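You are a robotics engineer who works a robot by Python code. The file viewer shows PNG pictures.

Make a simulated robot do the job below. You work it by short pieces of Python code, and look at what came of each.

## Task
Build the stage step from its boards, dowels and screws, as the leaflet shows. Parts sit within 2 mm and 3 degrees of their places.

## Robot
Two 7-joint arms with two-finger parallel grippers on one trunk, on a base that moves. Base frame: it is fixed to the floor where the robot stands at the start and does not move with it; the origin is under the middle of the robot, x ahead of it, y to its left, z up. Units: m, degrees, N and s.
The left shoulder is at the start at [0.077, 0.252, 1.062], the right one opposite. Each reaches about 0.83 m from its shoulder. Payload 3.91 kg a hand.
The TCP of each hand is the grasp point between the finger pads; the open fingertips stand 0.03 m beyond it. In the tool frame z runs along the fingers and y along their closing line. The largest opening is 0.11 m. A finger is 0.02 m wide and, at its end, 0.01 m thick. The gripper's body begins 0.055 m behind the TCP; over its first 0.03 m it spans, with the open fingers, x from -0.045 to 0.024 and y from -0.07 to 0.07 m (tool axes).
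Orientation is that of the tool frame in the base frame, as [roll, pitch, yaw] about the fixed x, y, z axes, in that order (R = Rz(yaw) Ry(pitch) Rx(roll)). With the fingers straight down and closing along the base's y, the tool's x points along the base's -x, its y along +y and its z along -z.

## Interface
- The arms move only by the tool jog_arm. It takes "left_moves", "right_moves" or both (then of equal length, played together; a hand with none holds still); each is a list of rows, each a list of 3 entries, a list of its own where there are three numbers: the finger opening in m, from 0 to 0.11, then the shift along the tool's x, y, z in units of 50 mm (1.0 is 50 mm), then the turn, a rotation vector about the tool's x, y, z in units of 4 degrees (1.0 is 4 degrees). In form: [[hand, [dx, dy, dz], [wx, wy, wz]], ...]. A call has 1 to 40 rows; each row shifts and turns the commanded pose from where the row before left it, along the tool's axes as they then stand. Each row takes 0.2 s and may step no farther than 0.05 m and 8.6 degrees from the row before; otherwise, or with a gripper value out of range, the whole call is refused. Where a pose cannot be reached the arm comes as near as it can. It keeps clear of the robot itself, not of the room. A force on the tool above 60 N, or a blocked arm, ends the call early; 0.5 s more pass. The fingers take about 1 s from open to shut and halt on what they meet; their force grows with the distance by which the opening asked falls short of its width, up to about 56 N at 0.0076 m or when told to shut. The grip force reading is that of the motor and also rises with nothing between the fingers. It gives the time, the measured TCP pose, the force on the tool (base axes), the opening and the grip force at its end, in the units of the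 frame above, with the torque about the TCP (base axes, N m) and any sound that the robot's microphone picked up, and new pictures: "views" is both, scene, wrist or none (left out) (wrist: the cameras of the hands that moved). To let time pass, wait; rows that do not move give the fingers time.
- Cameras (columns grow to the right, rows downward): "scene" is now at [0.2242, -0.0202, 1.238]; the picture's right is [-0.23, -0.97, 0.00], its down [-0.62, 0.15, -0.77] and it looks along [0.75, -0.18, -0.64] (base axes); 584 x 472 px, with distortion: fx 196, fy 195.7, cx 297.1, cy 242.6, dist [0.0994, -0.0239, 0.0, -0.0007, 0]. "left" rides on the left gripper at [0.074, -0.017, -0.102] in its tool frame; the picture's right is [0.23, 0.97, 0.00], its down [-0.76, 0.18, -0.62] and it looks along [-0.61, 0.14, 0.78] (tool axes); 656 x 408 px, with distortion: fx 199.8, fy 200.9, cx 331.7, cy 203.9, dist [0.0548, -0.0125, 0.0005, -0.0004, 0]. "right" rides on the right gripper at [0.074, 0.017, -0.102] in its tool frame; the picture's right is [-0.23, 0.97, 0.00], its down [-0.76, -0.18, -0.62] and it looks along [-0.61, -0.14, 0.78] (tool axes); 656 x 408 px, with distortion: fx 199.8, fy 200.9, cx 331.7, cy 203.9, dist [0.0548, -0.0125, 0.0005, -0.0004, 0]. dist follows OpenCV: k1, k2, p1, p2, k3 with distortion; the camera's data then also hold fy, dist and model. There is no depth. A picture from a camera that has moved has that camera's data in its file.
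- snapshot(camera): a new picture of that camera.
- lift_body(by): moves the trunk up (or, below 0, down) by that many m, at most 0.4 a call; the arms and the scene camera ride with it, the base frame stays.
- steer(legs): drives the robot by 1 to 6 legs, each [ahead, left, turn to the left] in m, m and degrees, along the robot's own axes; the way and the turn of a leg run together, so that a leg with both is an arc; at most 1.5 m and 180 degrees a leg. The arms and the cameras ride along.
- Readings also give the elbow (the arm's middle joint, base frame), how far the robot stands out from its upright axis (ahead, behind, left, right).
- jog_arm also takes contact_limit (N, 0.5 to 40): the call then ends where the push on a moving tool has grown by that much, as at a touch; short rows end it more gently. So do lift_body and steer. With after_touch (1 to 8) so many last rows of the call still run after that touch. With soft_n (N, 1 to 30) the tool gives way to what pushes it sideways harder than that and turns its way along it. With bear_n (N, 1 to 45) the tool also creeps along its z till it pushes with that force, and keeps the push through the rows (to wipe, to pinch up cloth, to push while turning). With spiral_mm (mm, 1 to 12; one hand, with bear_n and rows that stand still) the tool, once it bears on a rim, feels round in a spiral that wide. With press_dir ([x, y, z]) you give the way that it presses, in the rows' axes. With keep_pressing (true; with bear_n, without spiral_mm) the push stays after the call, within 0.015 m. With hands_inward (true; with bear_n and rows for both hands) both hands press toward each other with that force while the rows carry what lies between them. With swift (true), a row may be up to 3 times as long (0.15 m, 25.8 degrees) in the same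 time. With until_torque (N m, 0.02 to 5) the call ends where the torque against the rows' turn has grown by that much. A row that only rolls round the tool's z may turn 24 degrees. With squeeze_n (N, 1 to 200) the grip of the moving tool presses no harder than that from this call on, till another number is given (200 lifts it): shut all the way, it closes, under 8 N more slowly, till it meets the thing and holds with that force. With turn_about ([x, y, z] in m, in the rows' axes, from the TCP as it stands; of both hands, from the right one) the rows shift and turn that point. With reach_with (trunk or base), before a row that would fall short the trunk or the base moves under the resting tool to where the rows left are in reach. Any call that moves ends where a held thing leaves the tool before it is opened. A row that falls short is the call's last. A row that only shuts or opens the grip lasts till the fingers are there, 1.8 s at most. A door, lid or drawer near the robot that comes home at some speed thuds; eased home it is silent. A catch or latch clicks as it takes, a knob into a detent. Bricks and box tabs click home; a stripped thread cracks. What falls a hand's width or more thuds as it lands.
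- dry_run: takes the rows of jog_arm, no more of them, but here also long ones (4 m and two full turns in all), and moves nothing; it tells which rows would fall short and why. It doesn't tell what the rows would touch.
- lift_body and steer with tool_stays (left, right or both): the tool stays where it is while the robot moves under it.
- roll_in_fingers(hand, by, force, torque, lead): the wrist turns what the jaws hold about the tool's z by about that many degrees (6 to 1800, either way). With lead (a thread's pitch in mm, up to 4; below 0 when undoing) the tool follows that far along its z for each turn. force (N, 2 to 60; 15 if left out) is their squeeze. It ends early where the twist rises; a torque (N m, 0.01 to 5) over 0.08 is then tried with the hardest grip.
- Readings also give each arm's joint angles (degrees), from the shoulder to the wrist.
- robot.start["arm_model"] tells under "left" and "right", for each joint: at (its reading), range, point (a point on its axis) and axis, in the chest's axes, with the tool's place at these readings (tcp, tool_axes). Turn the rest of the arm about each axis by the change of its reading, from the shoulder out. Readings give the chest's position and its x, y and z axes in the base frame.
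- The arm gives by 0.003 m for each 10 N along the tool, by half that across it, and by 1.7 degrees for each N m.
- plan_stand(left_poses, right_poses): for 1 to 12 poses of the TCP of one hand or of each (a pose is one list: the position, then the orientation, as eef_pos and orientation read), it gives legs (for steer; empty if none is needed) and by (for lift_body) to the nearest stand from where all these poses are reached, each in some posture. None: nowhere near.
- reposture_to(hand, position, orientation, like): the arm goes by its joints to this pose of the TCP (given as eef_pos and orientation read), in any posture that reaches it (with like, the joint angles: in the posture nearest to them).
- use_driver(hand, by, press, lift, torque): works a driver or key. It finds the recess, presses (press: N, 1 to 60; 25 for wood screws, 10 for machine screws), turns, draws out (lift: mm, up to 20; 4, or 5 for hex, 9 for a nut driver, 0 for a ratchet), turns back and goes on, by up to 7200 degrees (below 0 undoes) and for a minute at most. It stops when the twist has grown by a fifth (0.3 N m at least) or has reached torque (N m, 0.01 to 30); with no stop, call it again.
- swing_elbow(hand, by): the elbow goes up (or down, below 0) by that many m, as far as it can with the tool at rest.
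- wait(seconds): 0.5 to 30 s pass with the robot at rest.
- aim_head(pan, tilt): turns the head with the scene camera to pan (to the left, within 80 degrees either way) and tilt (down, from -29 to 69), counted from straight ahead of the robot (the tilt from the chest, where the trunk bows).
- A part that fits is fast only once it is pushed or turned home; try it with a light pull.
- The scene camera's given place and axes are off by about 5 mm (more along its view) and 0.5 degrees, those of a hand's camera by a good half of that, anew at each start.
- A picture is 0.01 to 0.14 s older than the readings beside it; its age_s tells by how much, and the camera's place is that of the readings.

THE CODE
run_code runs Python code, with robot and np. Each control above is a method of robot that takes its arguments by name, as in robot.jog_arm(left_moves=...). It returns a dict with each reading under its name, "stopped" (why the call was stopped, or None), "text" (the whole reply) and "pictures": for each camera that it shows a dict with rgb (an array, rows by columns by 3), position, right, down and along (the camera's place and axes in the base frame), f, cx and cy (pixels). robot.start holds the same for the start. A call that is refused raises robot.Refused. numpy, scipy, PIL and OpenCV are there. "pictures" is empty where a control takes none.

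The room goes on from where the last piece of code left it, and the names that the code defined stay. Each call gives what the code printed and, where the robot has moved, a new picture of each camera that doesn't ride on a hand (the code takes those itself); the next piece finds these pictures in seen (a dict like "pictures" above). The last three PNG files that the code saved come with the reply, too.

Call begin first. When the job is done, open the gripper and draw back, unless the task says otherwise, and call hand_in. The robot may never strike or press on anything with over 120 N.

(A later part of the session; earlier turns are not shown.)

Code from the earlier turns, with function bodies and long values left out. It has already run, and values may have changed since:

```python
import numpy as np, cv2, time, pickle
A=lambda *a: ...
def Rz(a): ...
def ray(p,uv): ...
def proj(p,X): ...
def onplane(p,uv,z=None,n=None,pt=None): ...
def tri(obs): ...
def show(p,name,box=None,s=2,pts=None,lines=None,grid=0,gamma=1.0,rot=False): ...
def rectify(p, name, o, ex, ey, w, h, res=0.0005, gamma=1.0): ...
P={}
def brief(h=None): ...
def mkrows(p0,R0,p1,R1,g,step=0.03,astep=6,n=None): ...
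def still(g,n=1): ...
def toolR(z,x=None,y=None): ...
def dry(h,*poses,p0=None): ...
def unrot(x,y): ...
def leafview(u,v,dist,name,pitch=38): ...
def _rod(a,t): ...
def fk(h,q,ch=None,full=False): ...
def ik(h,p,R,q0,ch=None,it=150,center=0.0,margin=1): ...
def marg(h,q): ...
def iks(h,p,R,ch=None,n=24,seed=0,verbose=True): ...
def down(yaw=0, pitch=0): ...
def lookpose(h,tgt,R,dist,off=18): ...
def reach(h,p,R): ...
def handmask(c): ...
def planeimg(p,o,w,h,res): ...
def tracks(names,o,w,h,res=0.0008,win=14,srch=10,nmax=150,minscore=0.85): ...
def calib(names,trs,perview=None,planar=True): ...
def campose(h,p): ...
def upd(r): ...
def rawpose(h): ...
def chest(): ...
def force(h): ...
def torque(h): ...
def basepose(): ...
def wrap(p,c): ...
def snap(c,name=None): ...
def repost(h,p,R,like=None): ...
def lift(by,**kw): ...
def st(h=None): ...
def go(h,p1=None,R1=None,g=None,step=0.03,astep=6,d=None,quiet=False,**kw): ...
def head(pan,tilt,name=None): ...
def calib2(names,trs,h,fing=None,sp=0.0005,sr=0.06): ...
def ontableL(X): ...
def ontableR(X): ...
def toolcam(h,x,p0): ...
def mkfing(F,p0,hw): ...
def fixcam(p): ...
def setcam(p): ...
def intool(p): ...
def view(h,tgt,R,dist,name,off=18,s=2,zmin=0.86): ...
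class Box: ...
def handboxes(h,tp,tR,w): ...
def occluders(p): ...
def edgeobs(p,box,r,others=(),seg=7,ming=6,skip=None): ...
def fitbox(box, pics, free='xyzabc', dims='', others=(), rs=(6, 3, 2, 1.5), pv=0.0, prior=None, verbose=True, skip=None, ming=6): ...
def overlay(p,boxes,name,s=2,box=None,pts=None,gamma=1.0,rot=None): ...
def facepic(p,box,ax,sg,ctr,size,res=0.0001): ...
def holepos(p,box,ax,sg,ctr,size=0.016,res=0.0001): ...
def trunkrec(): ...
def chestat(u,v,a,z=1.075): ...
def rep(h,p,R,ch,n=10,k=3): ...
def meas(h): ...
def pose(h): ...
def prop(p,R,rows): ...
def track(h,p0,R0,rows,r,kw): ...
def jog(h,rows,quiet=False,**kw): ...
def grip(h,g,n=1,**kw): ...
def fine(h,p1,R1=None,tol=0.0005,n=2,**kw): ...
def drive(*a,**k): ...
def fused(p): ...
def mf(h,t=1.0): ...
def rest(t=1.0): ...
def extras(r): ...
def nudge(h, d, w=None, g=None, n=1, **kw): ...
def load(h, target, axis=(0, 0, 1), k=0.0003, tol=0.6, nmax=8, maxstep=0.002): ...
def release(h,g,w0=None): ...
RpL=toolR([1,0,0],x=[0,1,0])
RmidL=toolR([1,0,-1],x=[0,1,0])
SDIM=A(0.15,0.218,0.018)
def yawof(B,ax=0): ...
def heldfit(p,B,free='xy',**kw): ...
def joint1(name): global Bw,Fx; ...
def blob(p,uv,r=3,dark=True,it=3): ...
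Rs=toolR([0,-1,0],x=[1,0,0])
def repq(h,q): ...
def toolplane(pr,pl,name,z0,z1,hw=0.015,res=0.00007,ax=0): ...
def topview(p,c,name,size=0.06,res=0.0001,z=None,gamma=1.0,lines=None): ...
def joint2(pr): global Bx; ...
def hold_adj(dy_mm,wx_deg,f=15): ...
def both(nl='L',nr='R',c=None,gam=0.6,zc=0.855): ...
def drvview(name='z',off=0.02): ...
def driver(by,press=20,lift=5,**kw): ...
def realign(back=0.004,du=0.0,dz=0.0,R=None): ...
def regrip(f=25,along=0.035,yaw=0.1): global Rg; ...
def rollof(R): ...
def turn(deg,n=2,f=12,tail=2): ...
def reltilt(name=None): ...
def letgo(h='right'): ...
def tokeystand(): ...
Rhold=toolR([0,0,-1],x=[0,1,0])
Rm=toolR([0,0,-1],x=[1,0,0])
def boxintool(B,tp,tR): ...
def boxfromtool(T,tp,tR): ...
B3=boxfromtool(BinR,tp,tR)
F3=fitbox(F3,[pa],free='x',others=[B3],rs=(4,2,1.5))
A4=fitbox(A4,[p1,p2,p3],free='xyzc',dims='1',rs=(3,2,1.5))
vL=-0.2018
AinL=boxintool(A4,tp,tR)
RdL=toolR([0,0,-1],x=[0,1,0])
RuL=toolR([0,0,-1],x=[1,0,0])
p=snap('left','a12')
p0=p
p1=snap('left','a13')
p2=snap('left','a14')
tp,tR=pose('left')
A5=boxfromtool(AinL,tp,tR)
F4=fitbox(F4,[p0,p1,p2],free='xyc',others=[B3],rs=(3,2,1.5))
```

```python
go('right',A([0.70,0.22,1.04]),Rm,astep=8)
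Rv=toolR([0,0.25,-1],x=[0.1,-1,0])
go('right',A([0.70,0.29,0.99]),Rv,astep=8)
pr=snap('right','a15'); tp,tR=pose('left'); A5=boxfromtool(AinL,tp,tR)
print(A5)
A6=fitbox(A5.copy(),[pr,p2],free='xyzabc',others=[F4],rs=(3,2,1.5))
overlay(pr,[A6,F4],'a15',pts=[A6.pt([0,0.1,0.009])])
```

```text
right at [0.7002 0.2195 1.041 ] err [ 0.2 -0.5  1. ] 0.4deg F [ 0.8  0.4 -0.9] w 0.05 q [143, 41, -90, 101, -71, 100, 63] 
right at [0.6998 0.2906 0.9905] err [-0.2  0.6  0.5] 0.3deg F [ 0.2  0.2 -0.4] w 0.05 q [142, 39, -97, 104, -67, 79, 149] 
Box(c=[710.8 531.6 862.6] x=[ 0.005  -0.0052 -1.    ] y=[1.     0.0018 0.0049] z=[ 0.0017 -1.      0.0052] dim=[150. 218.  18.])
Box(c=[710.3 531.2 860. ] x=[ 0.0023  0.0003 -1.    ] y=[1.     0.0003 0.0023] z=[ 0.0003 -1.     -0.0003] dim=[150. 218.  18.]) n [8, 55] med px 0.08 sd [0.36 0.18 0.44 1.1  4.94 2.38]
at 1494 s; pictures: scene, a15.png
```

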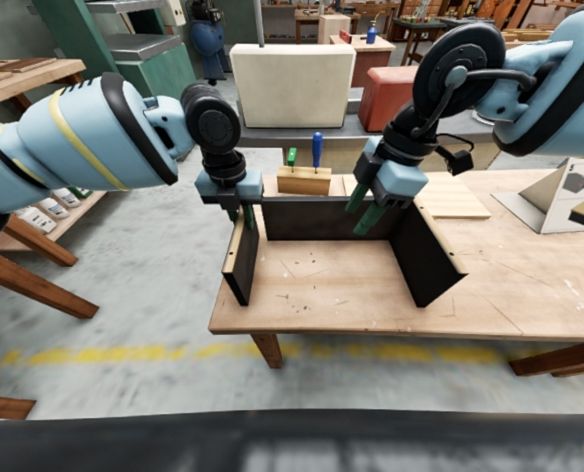

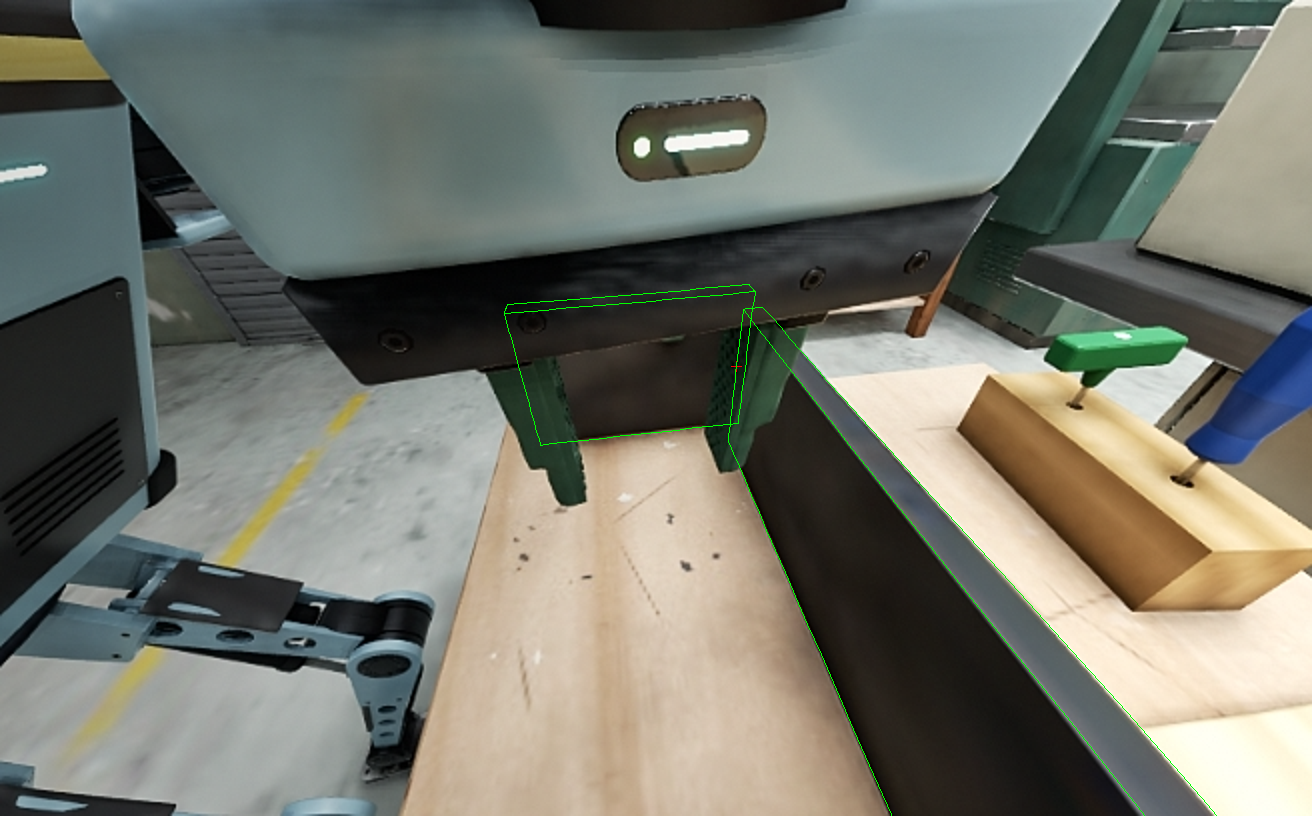

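```python
go('right',A([0.68,0.22,1.04]),Rm,astep=8)
uf=-F4.R[:,0]; vf=-F4.R[:,1]
endc=F4.pt([0,-0.18,0])
RA=np.column_stack([[0,0,-1],uf,-vf])
def Atarget(gap,dz=0,du=0):
    c=endc+(0.009+gap)*vf+(-0.100+du)*uf; c[2]=0.855+dz
    tR=RA@AinL[1].T; tp=c-tR@AinL[0]
    return tp,tR
tp,tR=Atarget(0.004,0.006); print(tp,tR.round(4))
go('left',tp,tR,step=0.004,contact_limit=3)
r=go('left',tp-[0,0,0.009],tR,step=0.001,contact_limit=3)
print(mf('left'),torque('left')); st('left')
p=snap('left','a16'); topview(p,endc,'a16',size=0.06,z=0.93)
```

```text
right at [0.6799 0.2204 1.041 ] err [-0.1  0.4  1. ] 0.2deg F [-0.1 -0.3  0.7] w 0.05 q [144, 42, -89, 106, -70, 101, 66] 
[0.7451 0.5138 0.9294] [[ 1.      0.0051 -0.0032]
 [ 0.0051 -1.      0.0052]
 [-0.0032 -0.0052 -1.    ]]
left at [0.745  0.5139 0.9291] err [-0.1  0.2 -0.3] 0.4deg F [-0.4 -0.6 -3. ] w 0.0177 q [127, 25, -87, 91, 94, -95, -114] 
  jog left stopped: stopped in row 7 (left hand): the force on the tool changed by as much as was asked; the commanded pose now lies on the row's line, as far along as the tool got 
left at [0.7457 0.5144 0.924 ] err [0.7 0.6 3.6] 0.3deg F [ 0.5  0.1 -3.1] w 0.0177 q [126, 25, -88, 90, 94, -95, -114] 
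[ 0.1561  0.1078 -2.59  ] [-0.0142 -0.202  -0.01  ]
left p [0.7457 0.5144 0.924 ] x [ 1.     0.005 -0.005] z [-0.005  0.007 -1.   ] F [ 0.3 -0.1 -3.1] T [-0.01 -0.2  -0.01] w 0.0177 gf 55.9 q [126, 25, -88, 91, 94, -95, -114] elb [0.59 0.78 1.09]
at 1501 s; pictures: scene, a16.png
```

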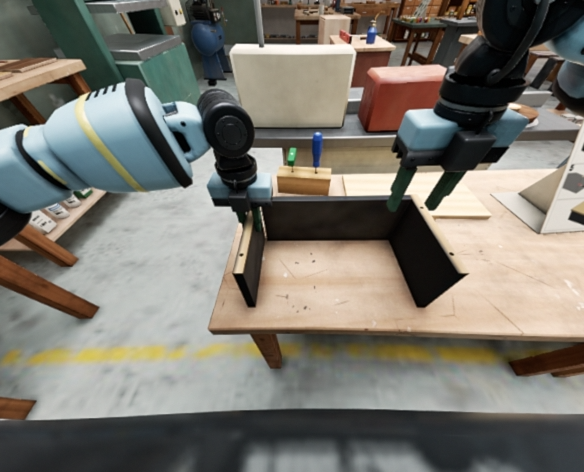

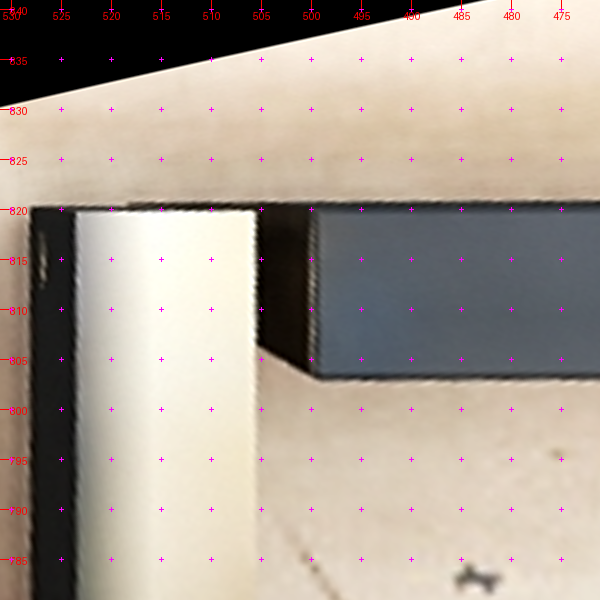

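```python
nudge('left',[0.0005,-0.002,0.0008],w=[-0.3,0,0])
st('left')
r=go('left',d=[0,-0.0025,0],step=0.0008,contact_limit=2)
print(mf('left'),torque('left')); st('left')
p=snap('left','a17'); topview(p,endc,'a17',size=0.06,z=0.93)
```

```text
left p [0.7462 0.5121 0.9254] x [ 1.     0.01  -0.007] z [-0.007 -0.002 -1.   ] F [-0.1  0.3 -4.1] T [ 0.   -0.15  0.  ] w 0.0177 gf 56.3 q [126, 25, -87, 90, 94, -95, -114] elb [0.59 0.78 1.09]
left at [0.7461 0.5096 0.9256] err [-0.1  0.   0.2] 0.1deg F [ 1.4 -1.4 -3.4] w 0.0177 q [126, 24, -87, 90, 94, -95, -114] 
[ 0.1459 -0.0722 -3.87  ] [-0.0034 -0.1676  0.01  ]
left p [0.7461 0.5096 0.9256] x [ 1.     0.01  -0.005] z [-0.005 -0.    -1.   ] F [ 0.  -0.8 -3.9] T [-0.   -0.17  0.01] w 0.0177 gf 55.8 q [126, 24, -87, 90, 94, -95, -114] elb [0.59 0.77 1.09]
at 1503 s; pictures: scene, a17.png
```

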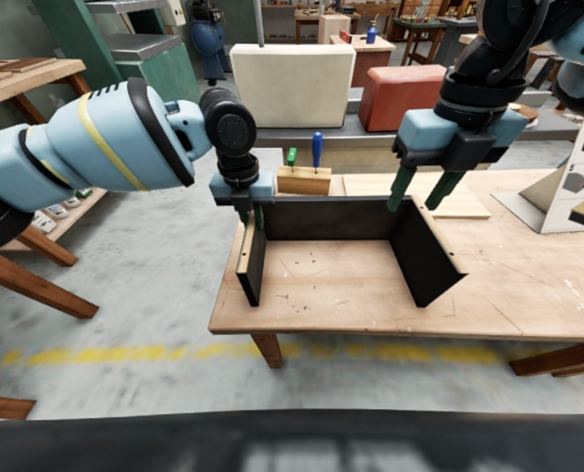

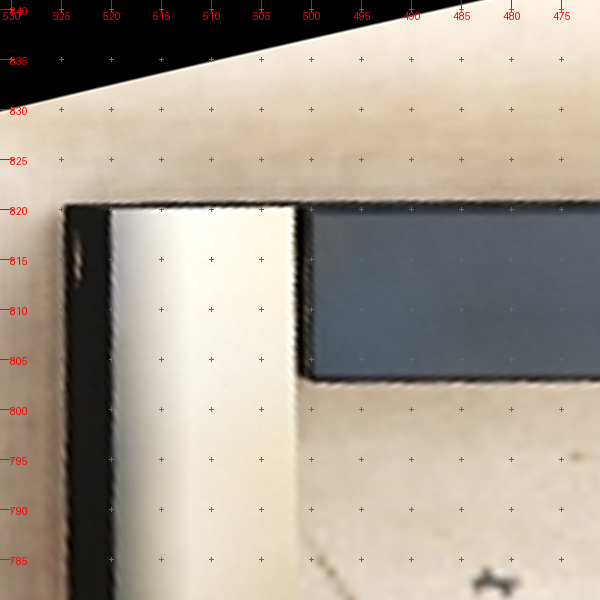

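```python
nudge('left',[0,-0.001,0],w=[0,0,-0.2]); print(mf('left'),torque('left')); st('left')
load('left',0.5)
print(mf('left'),torque('left')); st('left')
p=snap('left','a18'); topview(p,endc,'a18',size=0.06,z=0.93)
show(p,'a18b',s=2,rot=True)
```

```text
[-0.2231  0.1226 -3.72  ] [ 0.0006 -0.1456  0.    ]
left p [0.7463 0.5086 0.926 ] x [ 1.     0.002 -0.009] z [-0.009  0.002 -1.   ] F [-0.  -0.2 -4.3] T [ 0.   -0.15  0.  ] w 0.0177 gf 55.5 q [126, 24, -87, 90, 94, -95, -114] elb [0.59 0.78 1.09]
   load [-0.2 -0.  -3.9] T [ 0.   -0.11  0.02] [0.7463 0.5086 0.926 ]
   load [-0.1  0.  -3.6] T [-0.02 -0.14 -0.01] [0.7462 0.5088 0.9248]
   load [ 0.4  0.  -1.5] T [ 0.04 -0.26 -0.01] [0.746  0.5089 0.9238]
   load [-0.1  0.3  0. ] T [ 0.02 -0.3  -0.03] [0.7459 0.509  0.9234]
[-0.6893 -0.0649 -0.24  ] [ 0.0245 -0.2636  0.02  ]
left p [0.7459 0.509  0.9234] x [ 1.    -0.    -0.003] z [-0.003 -0.    -1.   ] F [-0.4  0.4 -0.1] T [ 0.02 -0.26  0.02] w 0.0177 gf 56.0 q [126, 24, -87, 90, 94, -95, -114] elb [0.59 0.78 1.09]
at 1510 s; pictures: scene, a18.png, a18b.png
```

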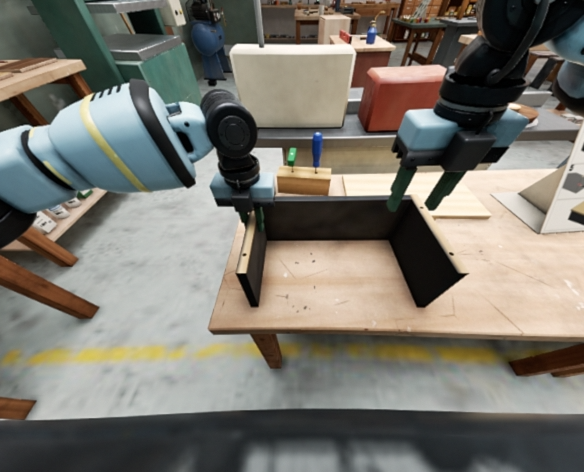

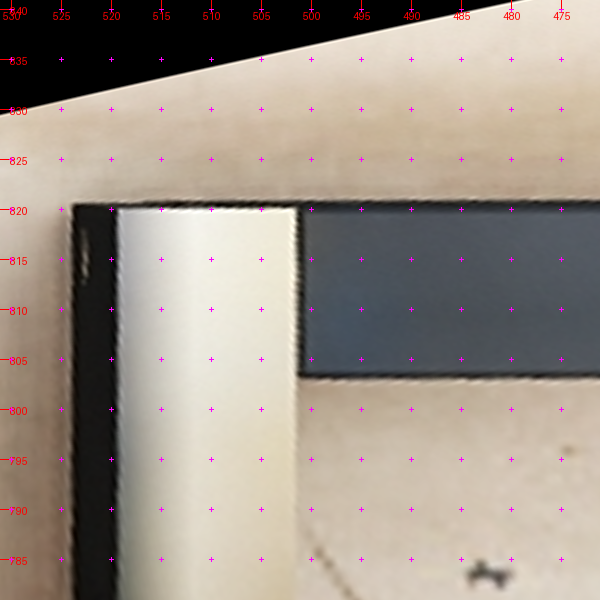

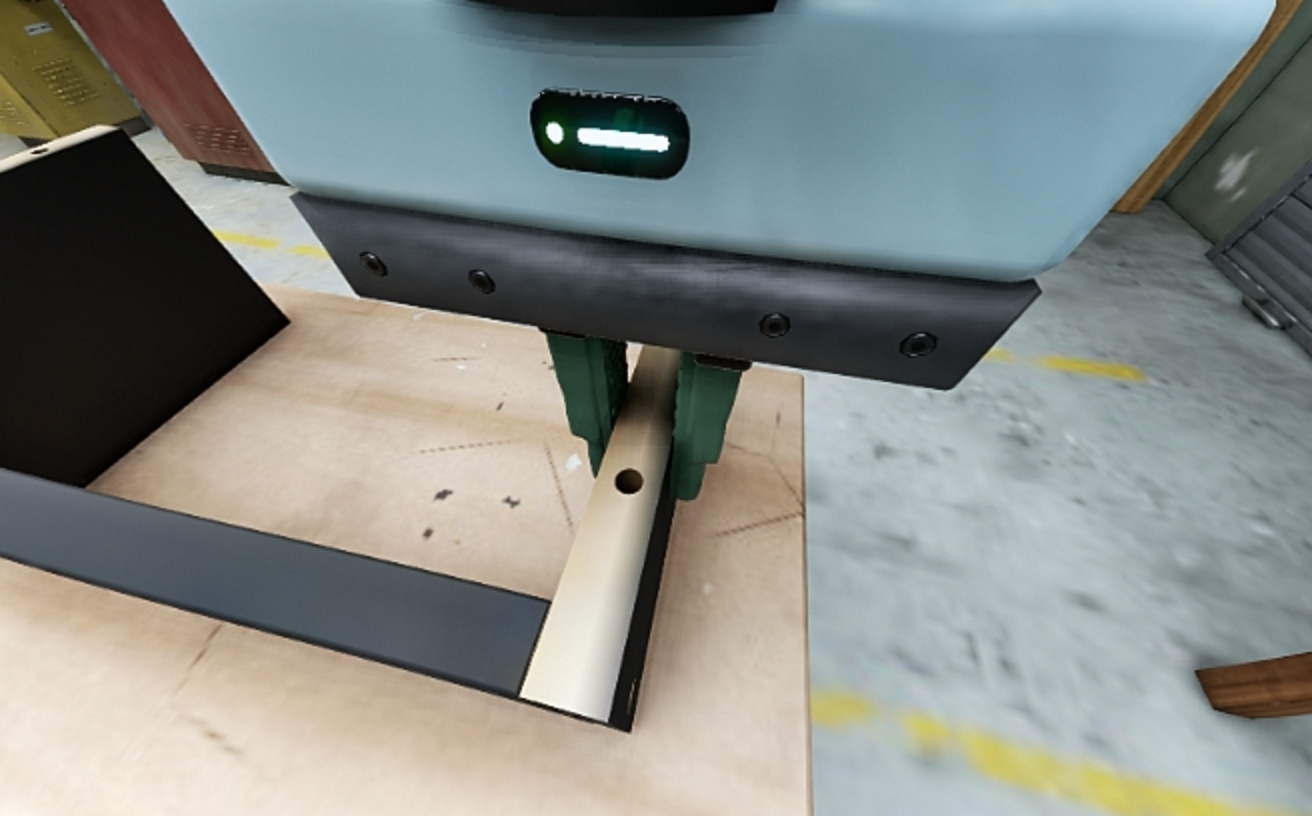

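```python
nudge('left',[0.0004,0,0],w=[0,-0.15,0]); print(mf('left'),torque('left')); st('left')
p=snap('left','a19'); topview(p,endc,'a19',size=0.04,z=0.93)
grip('left',0.0,squeeze_n=8); st('left')
release('left',0.04)
go('left',d=[0,0,0.045],step=0.01,contact_limit=3)
p=snap('left','a20'); topview(p,endc,'a20',size=0.04,z=0.93)
```

```text
[-0.5703  0.0634 -0.13  ] [ 0.0121 -0.2568 -0.03  ]
left p [0.7461 0.5091 0.9236] x [ 1.    -0.    -0.003] z [-0.003 -0.    -1.   ] F [-0.9  0.  -0.2] T [ 0.01 -0.26 -0.03] w 0.0177 gf 56.4 q [126, 24, -87, 90, 94, -95, -114] elb [0.59 0.78 1.09]
grip left 0.0177 7.0 F [-0.2 -0.6 -0.2] T [-0.01  0.01  0.  ] 
left p [0.7459 0.5091 0.9236] x [ 1.    -0.    -0.003] z [-0.003 -0.    -1.   ] F [-0.2 -0.6 -0.2] T [-0.01  0.01  0.  ] w 0.0177 gf 7.0 q [126, 24, -87, 90, 94, -95, -114] elb [0.6  0.78 1.09]
release left 0.0394 
left at [0.747  0.5087 0.9681] err [ 0.6 -0.3  0. ] 0.0deg F [-0.8  0.6  0. ] w 0.0394 q [129, 23, -84, 88, 97, -99, -115]
at 1516 s; pictures: scene, a19.png, a20.png
```

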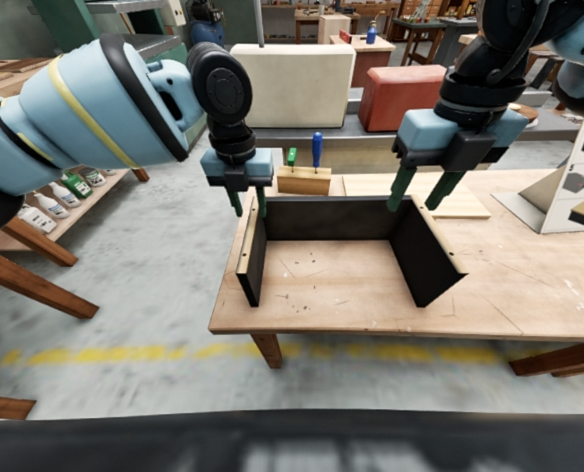

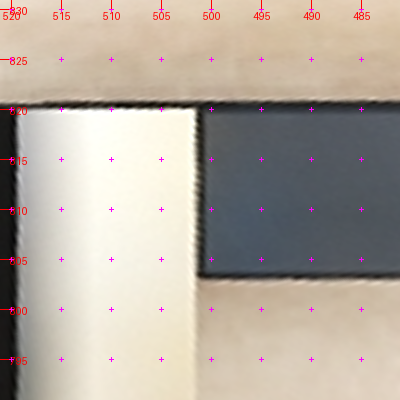

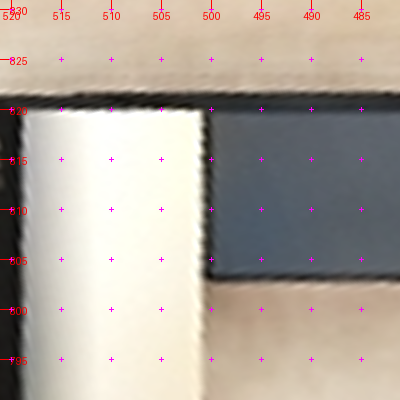

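```python
go('left',A([0.745,0.50,1.03]),RuL,step=0.02); p1=snap('left','u0')
go('left',A([0.70,0.52,1.05]),toolR([0,0,-1],x=[0.6,0.8,0]),astep=8); p2=snap('left','u1')
go('left',A([0.70,0.50,1.06]),RdL,astep=8); p3=snap('left','u2')
A7=Box(endc+0.009*vf-0.1*uf,RA,A(SDIM))
B4=Box(F4.pt([0.1,0.189,0]),F4.R@np.column_stack([[0,0,-1],[-1,0,0],[0,1,0]]),A(SDIM))
A7=fitbox(A7,[p1,p2,p3],free='xyc',others=[F4],rs=(3,2,1.5))
F5=fitbox(F4.copy(),[p1,p2,p3],free='xc',others=[A7,B4],rs=(2,1.5))
B5=fitbox(B4.copy(),[p1,p2,p3],free='xyc',others=[A7,F4],rs=(3,2,1.5))
overlay(p2,[A7,F5,B5],'u1'); overlay(p3,[A7,F5,B5],'u2')
```

```text
left at [0.7439 0.5    1.0289] err [-1.1 -0.  -1.1] 0.2deg F [-0.2  0.1 -0.6] w 0.0394 q [134, 21, -81, 84, 100, -104, -115] 
left at [0.7021 0.5205 1.0529] err [2.1 0.5 2.9] 0.5deg F [-0.1  0.1  0.6] w 0.0394 q [141, 27, -86, 95, 108, -101, -57] 
left at [0.6997 0.4994 1.0589] err [-0.3 -0.6 -1.1] 0.4deg F [-0.4  0.1 -0.8] w 0.0394 q [145, 24, -90, 92, 112, -98, -20] 
Box(c=[710.6 508.1 855. ] x=[ 0.  0. -1.] y=[1.     0.0037 0.    ] z=[ 0.0037 -1.      0.    ] dim=[150. 218.  18.]) n [2, 76, 82] med px 0.16 sd [0.16 0.06 0.93] 
Box(c=[811.8 321.1 855. ] x=[-1.     -0.0001  0.    ] y=[ 0.0001 -1.      0.    ] z=[0. 0. 1.] dim=[ 17.  360.  149.5]) n [74, 52, 15] med px 0.24 sd [0.05 0.56] 
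Box(c=[709.6 128.7 855. ] x=[ 0.  0. -1.] y=[1.     0.0002 0.    ] z=[ 0.0002 -1.      0.    ] dim=[150. 218.  18.]) n [57, 0, 0] med px 0.34 sd [0.54 0.28 6.2 ]
at 1521 s; pictures: scene, u1.png, u2.png
```

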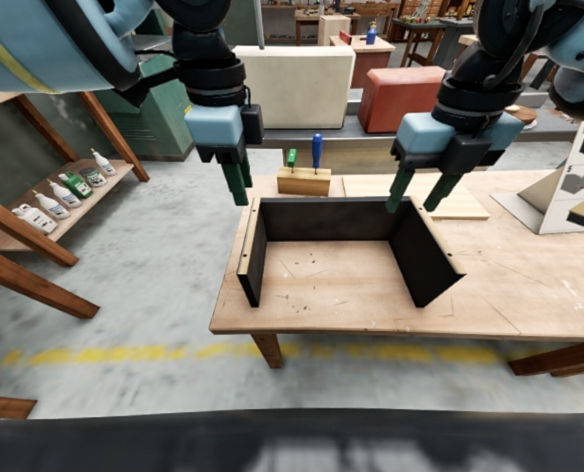

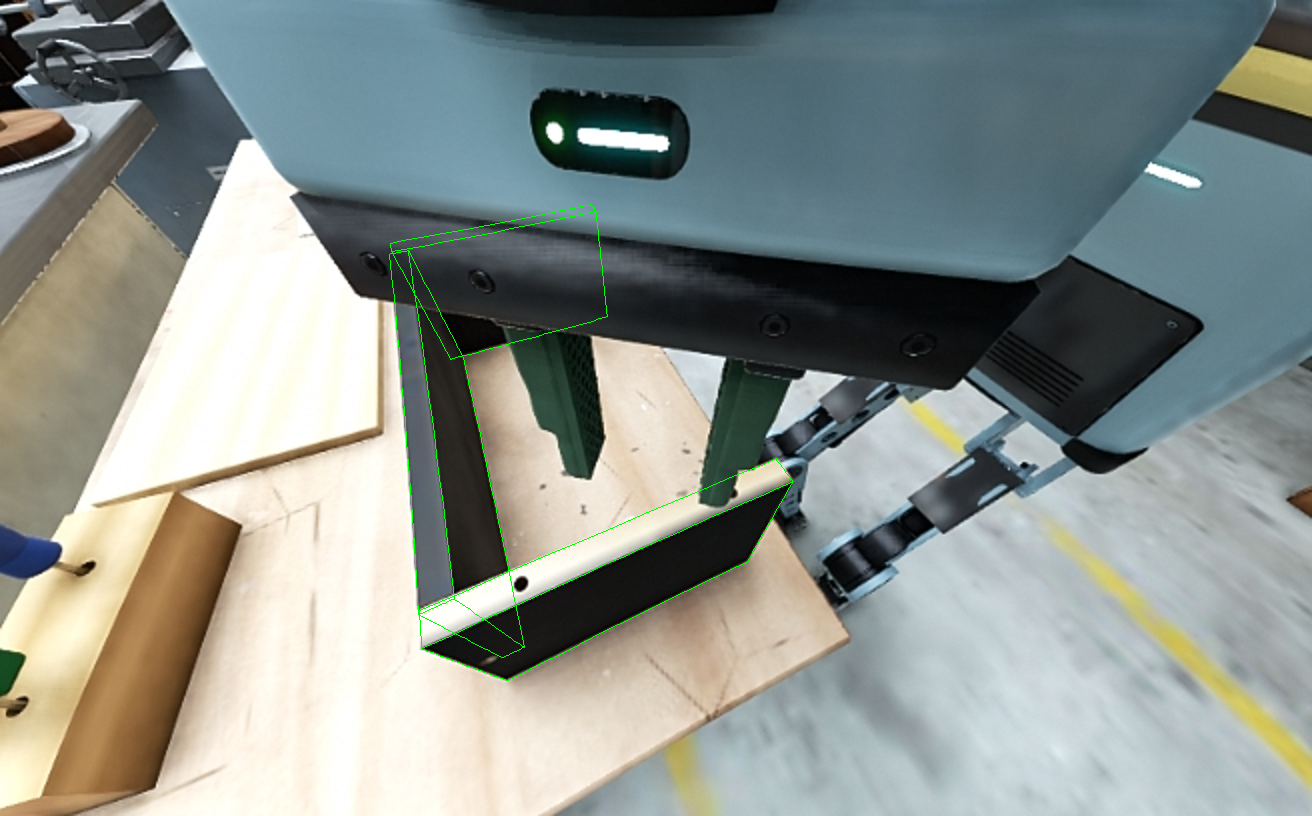

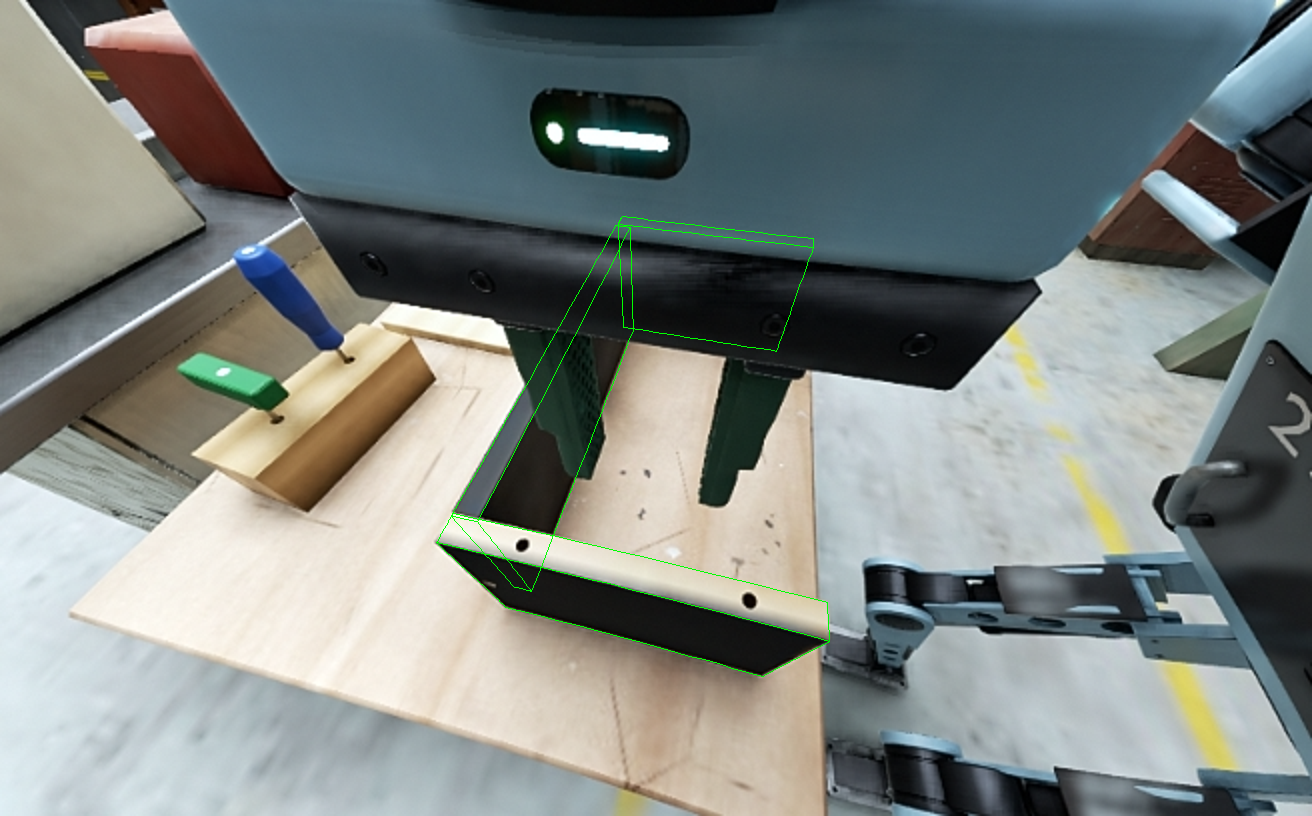

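```python
go('right',A([0.60,0.15,1.05]),Rhold,step=0.04,astep=8)
go('right',A([0.52,0.10,1.05]),down(-45,5),step=0.04,astep=8)
go('left',A([0.62,0.56,1.06]),down(-30,5),step=0.04,astep=8)
drive(-0.05,0.38,0)
drive(-0.05,-0.66,0)
head(-25,45)
st()
```

```text
right at [0.599  0.1505 1.0501] err [-1.   0.5  0.1] 0.3deg F [ 0.9 -0.  -0.9] w 0.05 q [139, 59, -76, 123, -67, 108, -21] 
right at [0.52   0.1    1.0509] err [0.  0.  0.9] 0.5deg F [-0.1 -0.7  0.2] w 0.05 q [138, 72, -67, 138, -61, 114, -64] 
left at [0.6187 0.56   1.0592] err [-1.3  0.  -0.8] 0.2deg F [-0.1 -0.9  0. ] w 0.0394 q [152, 41, -92, 118, 115, -92, 47] 
drive None [-0.0489  0.3807  0.9   ] {}
drive None [-0.0615 -0.6486 -1.    ] {}
left p [ 0.358  -0.5077  1.0592] x [-0.847  0.523 -0.089] z [ 0.077 -0.044 -0.996] F [ 0.  -1.2  0.2] T [-0.02 -0.03  0.02] w 0.0394 gf 0.0 q [152, 41, -92, 118, 115, -92, 47] elb [ 0.26 -0.21  1.21]
right p [ 0.2492 -0.9641  1.0519] x [-0.687  0.722 -0.085] z [ 0.053 -0.068 -0.996] F [-0.4 -0.8 -1. ] T [ 0.03 -0.02  0.02] w 0.05 gf 0.0 q [138, 72, -67, 138, -61, 114, -64] elb [ 0.13 -1.21  1.12]
at 1540 s; pictures: scene
```

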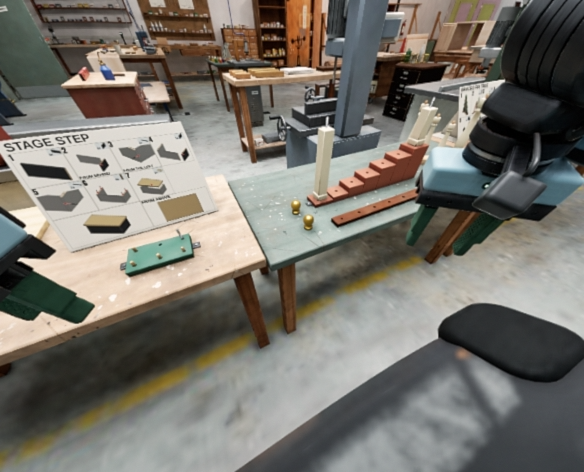

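```python
head(0,50)
drive(0.13,-0.68,0); print(basepose())
sh=A([0.728,-0.566,0.8355])
go('left',A([0.66,-0.56,0.96]),down(0,0),step=0.03)
view('left',sh,down(0,0),0.16,'s0')
view('left',sh,down(-60,0),0.16,'s1')
for n in ('s0','s1'):
    uv=proj(P[n],sh); print(uv)
    uv=A(uv).ravel()
    show(P[n],n,box=(int(uv[0])-40,int(uv[1])-40,int(uv[0])+40,int(uv[1])+40),s=8,pts=[sh,sh-[0,0,0.0355]])
```

```text
drive None [ 0.1231 -0.6777  0.2   ] {}
[ 0.1231 -0.6777  0.2   ]
left at [ 0.6614 -0.5596  0.9601] err [1.4 0.4 0.1] 0.1deg F [ 0.5  0.4 -1.2] w 0.0394 q [141, 27, -102, 92, 107, -86, 62] 
left at [ 0.754  -0.5535  0.8863] err [ 1.5 -4.5  0.6] 0.1deg F [ 0.  -0.4  0.1] w 0.0394 q [130, 18, -104, 66, 102, -83, 46] 
left at [ 0.7529 -0.5747  0.8846] err [-2.1  4.1 -1.1] 0.2deg F [-0.2 -0.4 -0.6] w 0.0394 q [130, 15, -103, 64, 102, -84, -12] 
[321.1392 126.916 ]
[315.1086 134.1578]
at 1550 s; pictures: scene, s0.png, s1.png
```

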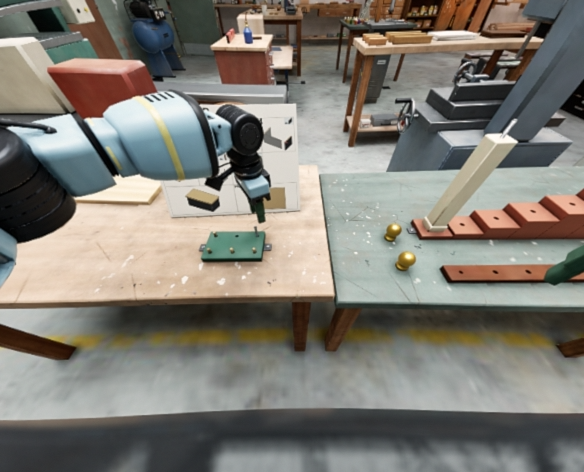

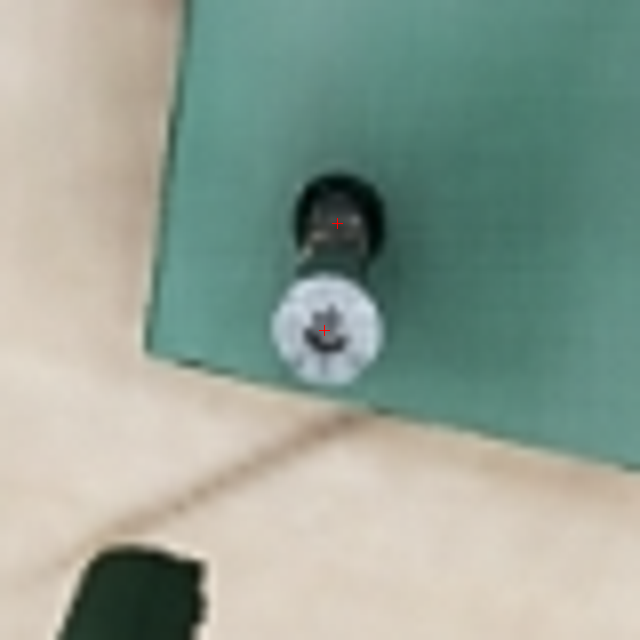

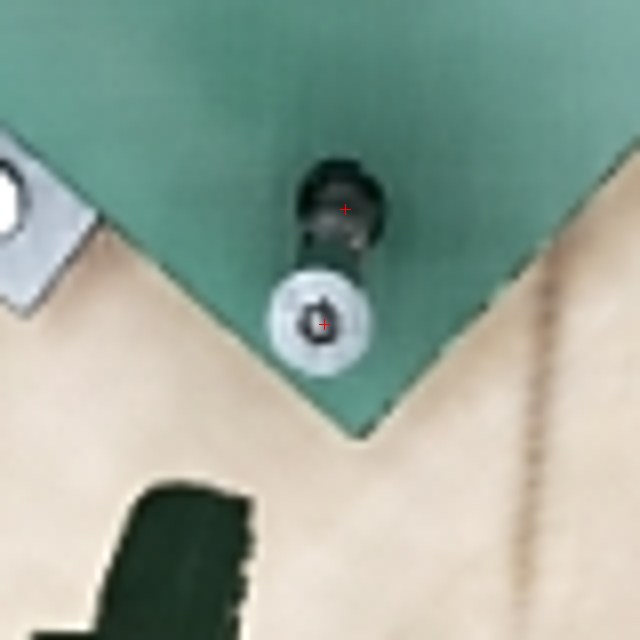

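```python
hd,e=tri([(P['s0'],(321.5,126.7)),(P['s1'],(314.5,133.8))]); print(hd,e)
ho,e=tri([(P['s0'],(322.9,112.8)),(P['s1'],(317.1,118.8))]); print(ho,e)
hd=(onplane(P['s0'],(321.5,126.7),z=0.8355)+onplane(P['s1'],(314.5,133.8),z=0.8355))/2; print(hd)
Rd0=down(0,0)
go('left',hd+[0,0,0.05],Rd0,g=0.024,step=0.015)
fine('left',hd+[0,0,0.04],Rd0)
p=snap('left','s2'); uv=A(proj(p,hd)).ravel(); print(uv)
show(p,'s2',box=(int(uv[0])-50,int(uv[1])-50,int(uv[0])+50,int(uv[1])+50),s=7,pts=[hd,pose('left')[0]+[0,0,-0.04]])
```

```text
[ 0.7273 -0.5658  0.8367] [[0.0, -0.1], [0.0, 0.1]]
[ 0.7273 -0.5659  0.7999] [[0.1, -0.2], [0.1, 0.2]]
[ 0.7276 -0.5659  0.8355]
left at [ 0.728  -0.5654  0.8858] err [0.3 0.5 0.3] 0.4deg F [-0.8  0.2  0.1] w 0.0237 q [132, 19, -106, 74, 102, -81, 52] 
left fine [ 0.7278 -0.5658  0.8759] err [0.2 0.1 0.4] 0.20deg F [-0.   0.1  0.3] q [131, 19, -106, 74, 102, -80, 52]
[329.9027 166.4018]
at 1554 s; pictures: scene, s2.png
```

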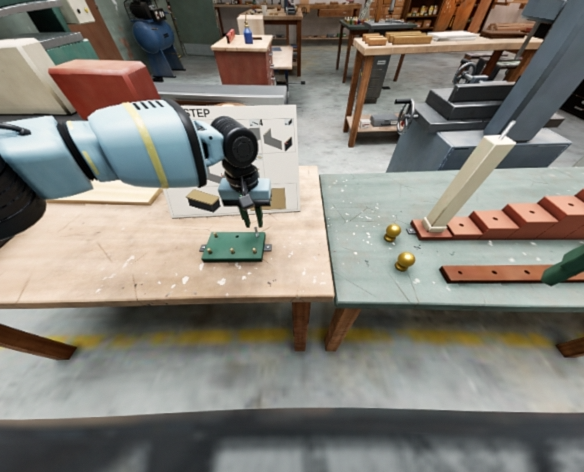

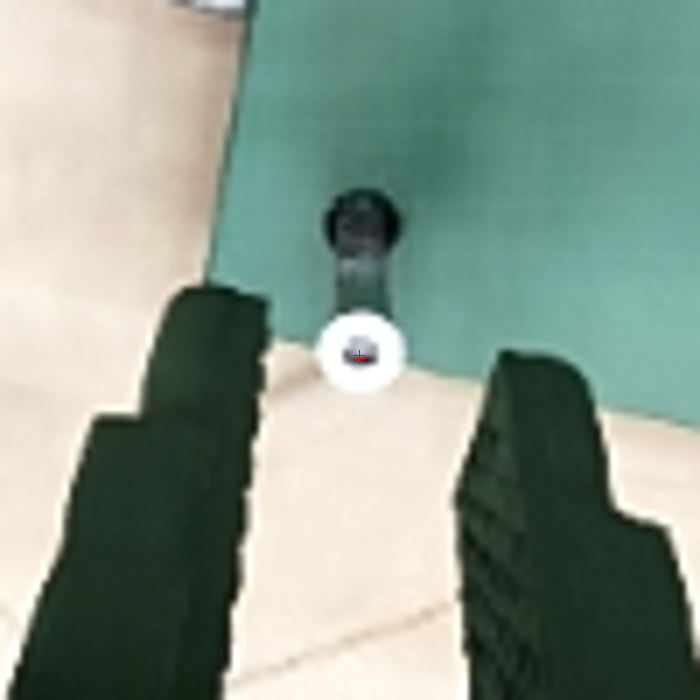

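```python
hd=A([0.7274,-0.5659,0.8357])
go('left',hd+[0,0,0.020],Rd0,step=0.005,contact_limit=3)
fine('left',hd+[0,0,0.020],Rd0)
grip('left',0.0,squeeze_n=40); st('left')
go('left',d=[0,0,0.04],step=0.004,contact_limit=5)
go('left',d=[-0.03,0,0.05],step=0.02)
p=snap('left','s3'); tp,tR=pose('left')
pts=[tp+tR[:,2]*z for z in (0.02,0.03,0.05,0.071)]
show(p,'s3',box=(280,100,390,230),s=7,pts=pts)
```

```text
left at [ 0.7275 -0.5663  0.8556] err [ 0.1 -0.4 -0.1] 0.2deg F [0.3 0.3 0.1] w 0.0237 q [129, 19, -106, 74, 101, -79, 53] 
left fine [ 0.7274 -0.5656  0.8557] err [0.  0.3 0. ] 0.68deg F [ 0.2 -0.7 -0.5] q [129, 20, -106, 75, 100, -78, 53]
grip left 0.0086 26.7 F [0.7 0.2 0.5] T [-0.02 -0.02  0.02] 
left p [ 0.7275 -0.5655  0.8558] x [-1.     0.002 -0.005] z [ 0.005 -0.002 -1.   ] F [0.7 0.2 0.5] T [-0.02 -0.02  0.02] w 0.0086 gf 26.7 q [129, 20, -106, 74, 100, -78, 53] elb [ 0.52 -0.34  1.1 ]
left at [ 0.7266 -0.5654  0.8962] err [-0.8  0.1  0.4] 0.1deg F [0.7 0.3 0.1] w 0.0081 q [132, 20, -104, 75, 102, -82, 53] 
left at [ 0.696  -0.5641  0.9453] err [-0.6  1.3 -0.8] 0.0deg F [-0.2  0.1 -0.8] w 0.0081 q [138, 23, -104, 83, 106, -85, 57]
at 1561 s; pictures: scene, s3.png
```

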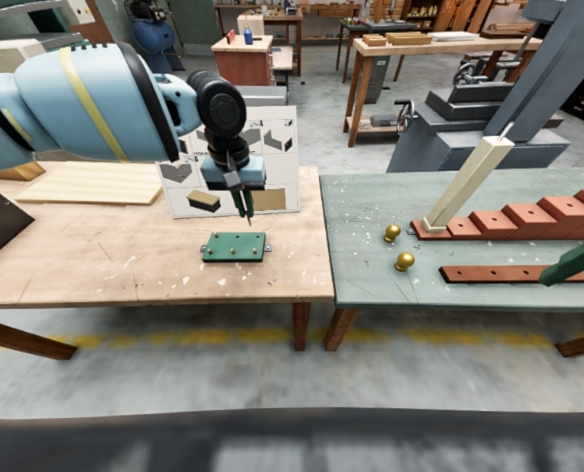

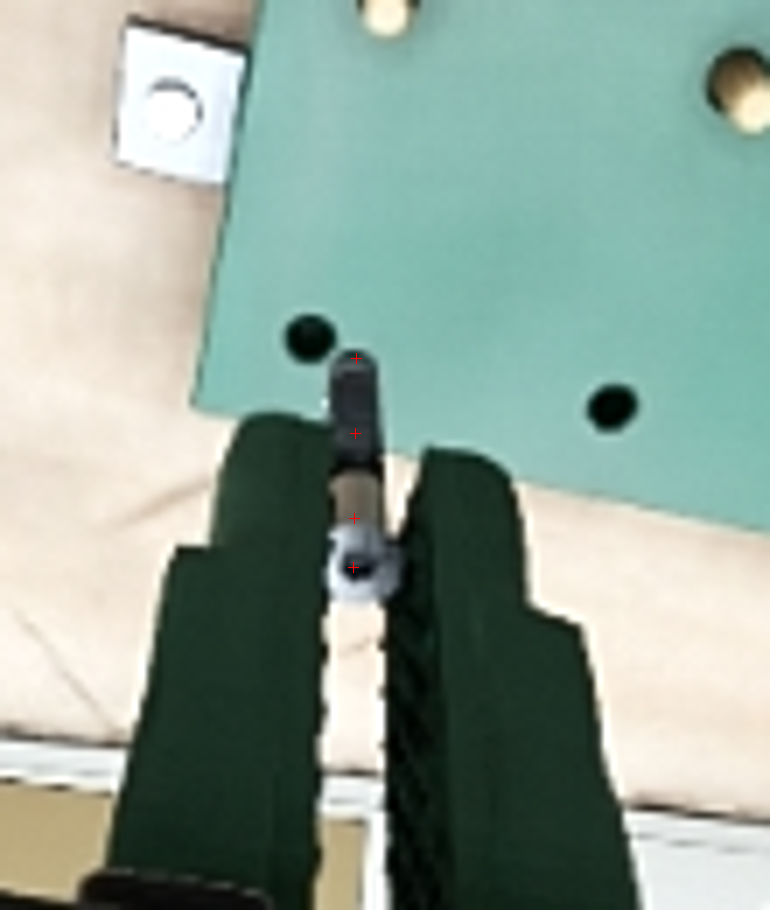

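```python
go('left',A([0.58,-0.45,1.06]),down(-40,8),step=0.04)
drive(-0.03,-0.62,0)
drive(-0.03,0.53,0)
drive(0.30,0.525,0); print(basepose()); st()
for q in ([125,62,-78,105,100,-70,0],[100,60,-65,100,100,-20,20],[90,57,-58,96,0,-18,10],[82,57,-54,94,-20,25,5],[66,48,-46,91,-32,60,-3]):
    o=fk('left',A(q)); print(q,o[0].round(3),(o[0]+0.072*o[1][:,2]).round(3))
```

```text
left at [ 0.5832 -0.4494  1.058 ] err [ 3.2  0.6 -2. ] 0.4deg F [0.6 0.1 0.7] w 0.0081 q [151, 52, -92, 112, 111, -94, 22] 
drive None [-0.0283 -0.6162 -0.3   ] {}
drive None [-0.0201  0.4951 -0.9   ] {}
drive None [ 0.2929  0.5207 -0.1   ] {}
[ 0.2929  0.5207 -0.1   ]
left p [0.7504 0.7482 1.0579] x [-0.76   0.635 -0.139] z [ 0.102 -0.095 -0.99 ] F [0.4 0.  0.1] T [ 0.02 -0.03 -0.02] w 0.0081 gf 41.0 q [151, 52, -92, 112, 111, -94, 22] elb [0.57 1.02 1.17]
right p [0.603  0.2077 1.0516] x [-0.698  0.711 -0.085] z [ 0.055 -0.066 -0.996] F [ 0.3 -0.6  0.5] T [ 0.02 -0.01 -0.01] w 0.05 gf 0.0 q [137, 72, -65, 137, -60, 115, -63] elb [ 0.49 -0.04  1.11]
[125, 62, -78, 105, 100, -70, 0] [0.85  0.783 0.998] [0.874 0.752 0.939]
[100, 60, -65, 100, 100, -20, 20] [0.943 0.757 1.001] [0.994 0.708 0.987]
[90, 57, -58, 96, 0, -18, 10] [1.001 0.839 0.995] [1.07  0.819 0.996]
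[82, 57, -54, 94, -20, 25, 5] [0.922 0.753 0.956] [0.963 0.694 0.959]
[66, 48, -46, 91, -32, 60, -3] [0.796 0.685 0.848] [0.797 0.613 0.849]
at 1577 s; pictures: scene
```

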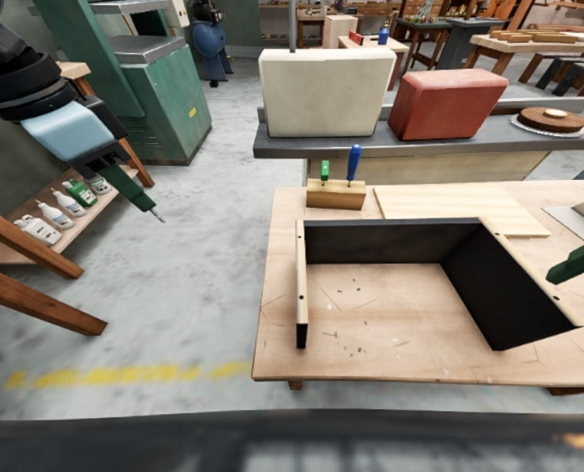

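```python
for q in ([125,62,-78,105,100,-70,0],[100,62,-65,100,100,-20,20],[90,59,-58,96,0,-18,10],[82,58,-54,94,-20,25,5]):
    repq('left',A(q))
print(dry('left',(A([0.811,0.73,0.90]),Rs),(A([0.811,0.66,0.855]),Rs),(A([0.811,0.555,0.855]),Rs))['text'])
go('left',A([0.811,0.73,0.90]),Rs,step=0.03)
go('left',A([0.811,0.69,0.855]),Rs,step=0.02)
st('left')
pl=snap('left','j0')
overlay(pl,[A7,F5],'j0',pts=[A7.pt([0,0.1,-0.009])])
```

```text
repost left None [0.85   0.784  0.9967] deg 0.25 [129, 62, -82, 105, 102, -69, 0] {}
repost left None [0.9454 0.7776 0.9931] deg 0.27 [104, 63, -71, 100, 103, -17, 19] {}
repost left None [1.0001 0.8597 0.9886] deg 0.31 [88, 58, -56, 96, 2, -18, 7] {}
repost left None [0.9233 0.7625 0.9469] deg 0.19 [84, 59, -57, 94, -16, 25, 2] {}
7 every row is in reach
every row is in reach
left at [0.8114 0.7291 0.9014] err [ 0.4 -0.9  1.4] 0.5deg F [-0.2 -0.7 -1.1] w 0.0081 q [81, 58, -58, 91, -19, 61, -5] 
left at [0.8113 0.6911 0.8552] err [0.3 1.1 0.2] 0.3deg F [-0.1  1.1  0.4] w 0.0081 q [77, 52, -60, 89, -21, 58, -10] 
left p [0.8113 0.6911 0.8552] x [1.    0.002 0.003] z [ 0.002 -1.     0.003] F [-0.1  1.1  0.4] T [ 0.01 -0.03 -0.04] w 0.0081 gf 39.8 q [77, 52, -60, 89, -21, 58, -10] elb [0.54 1.02 0.91]
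at 1589 s; pictures: scene, j0.png
```

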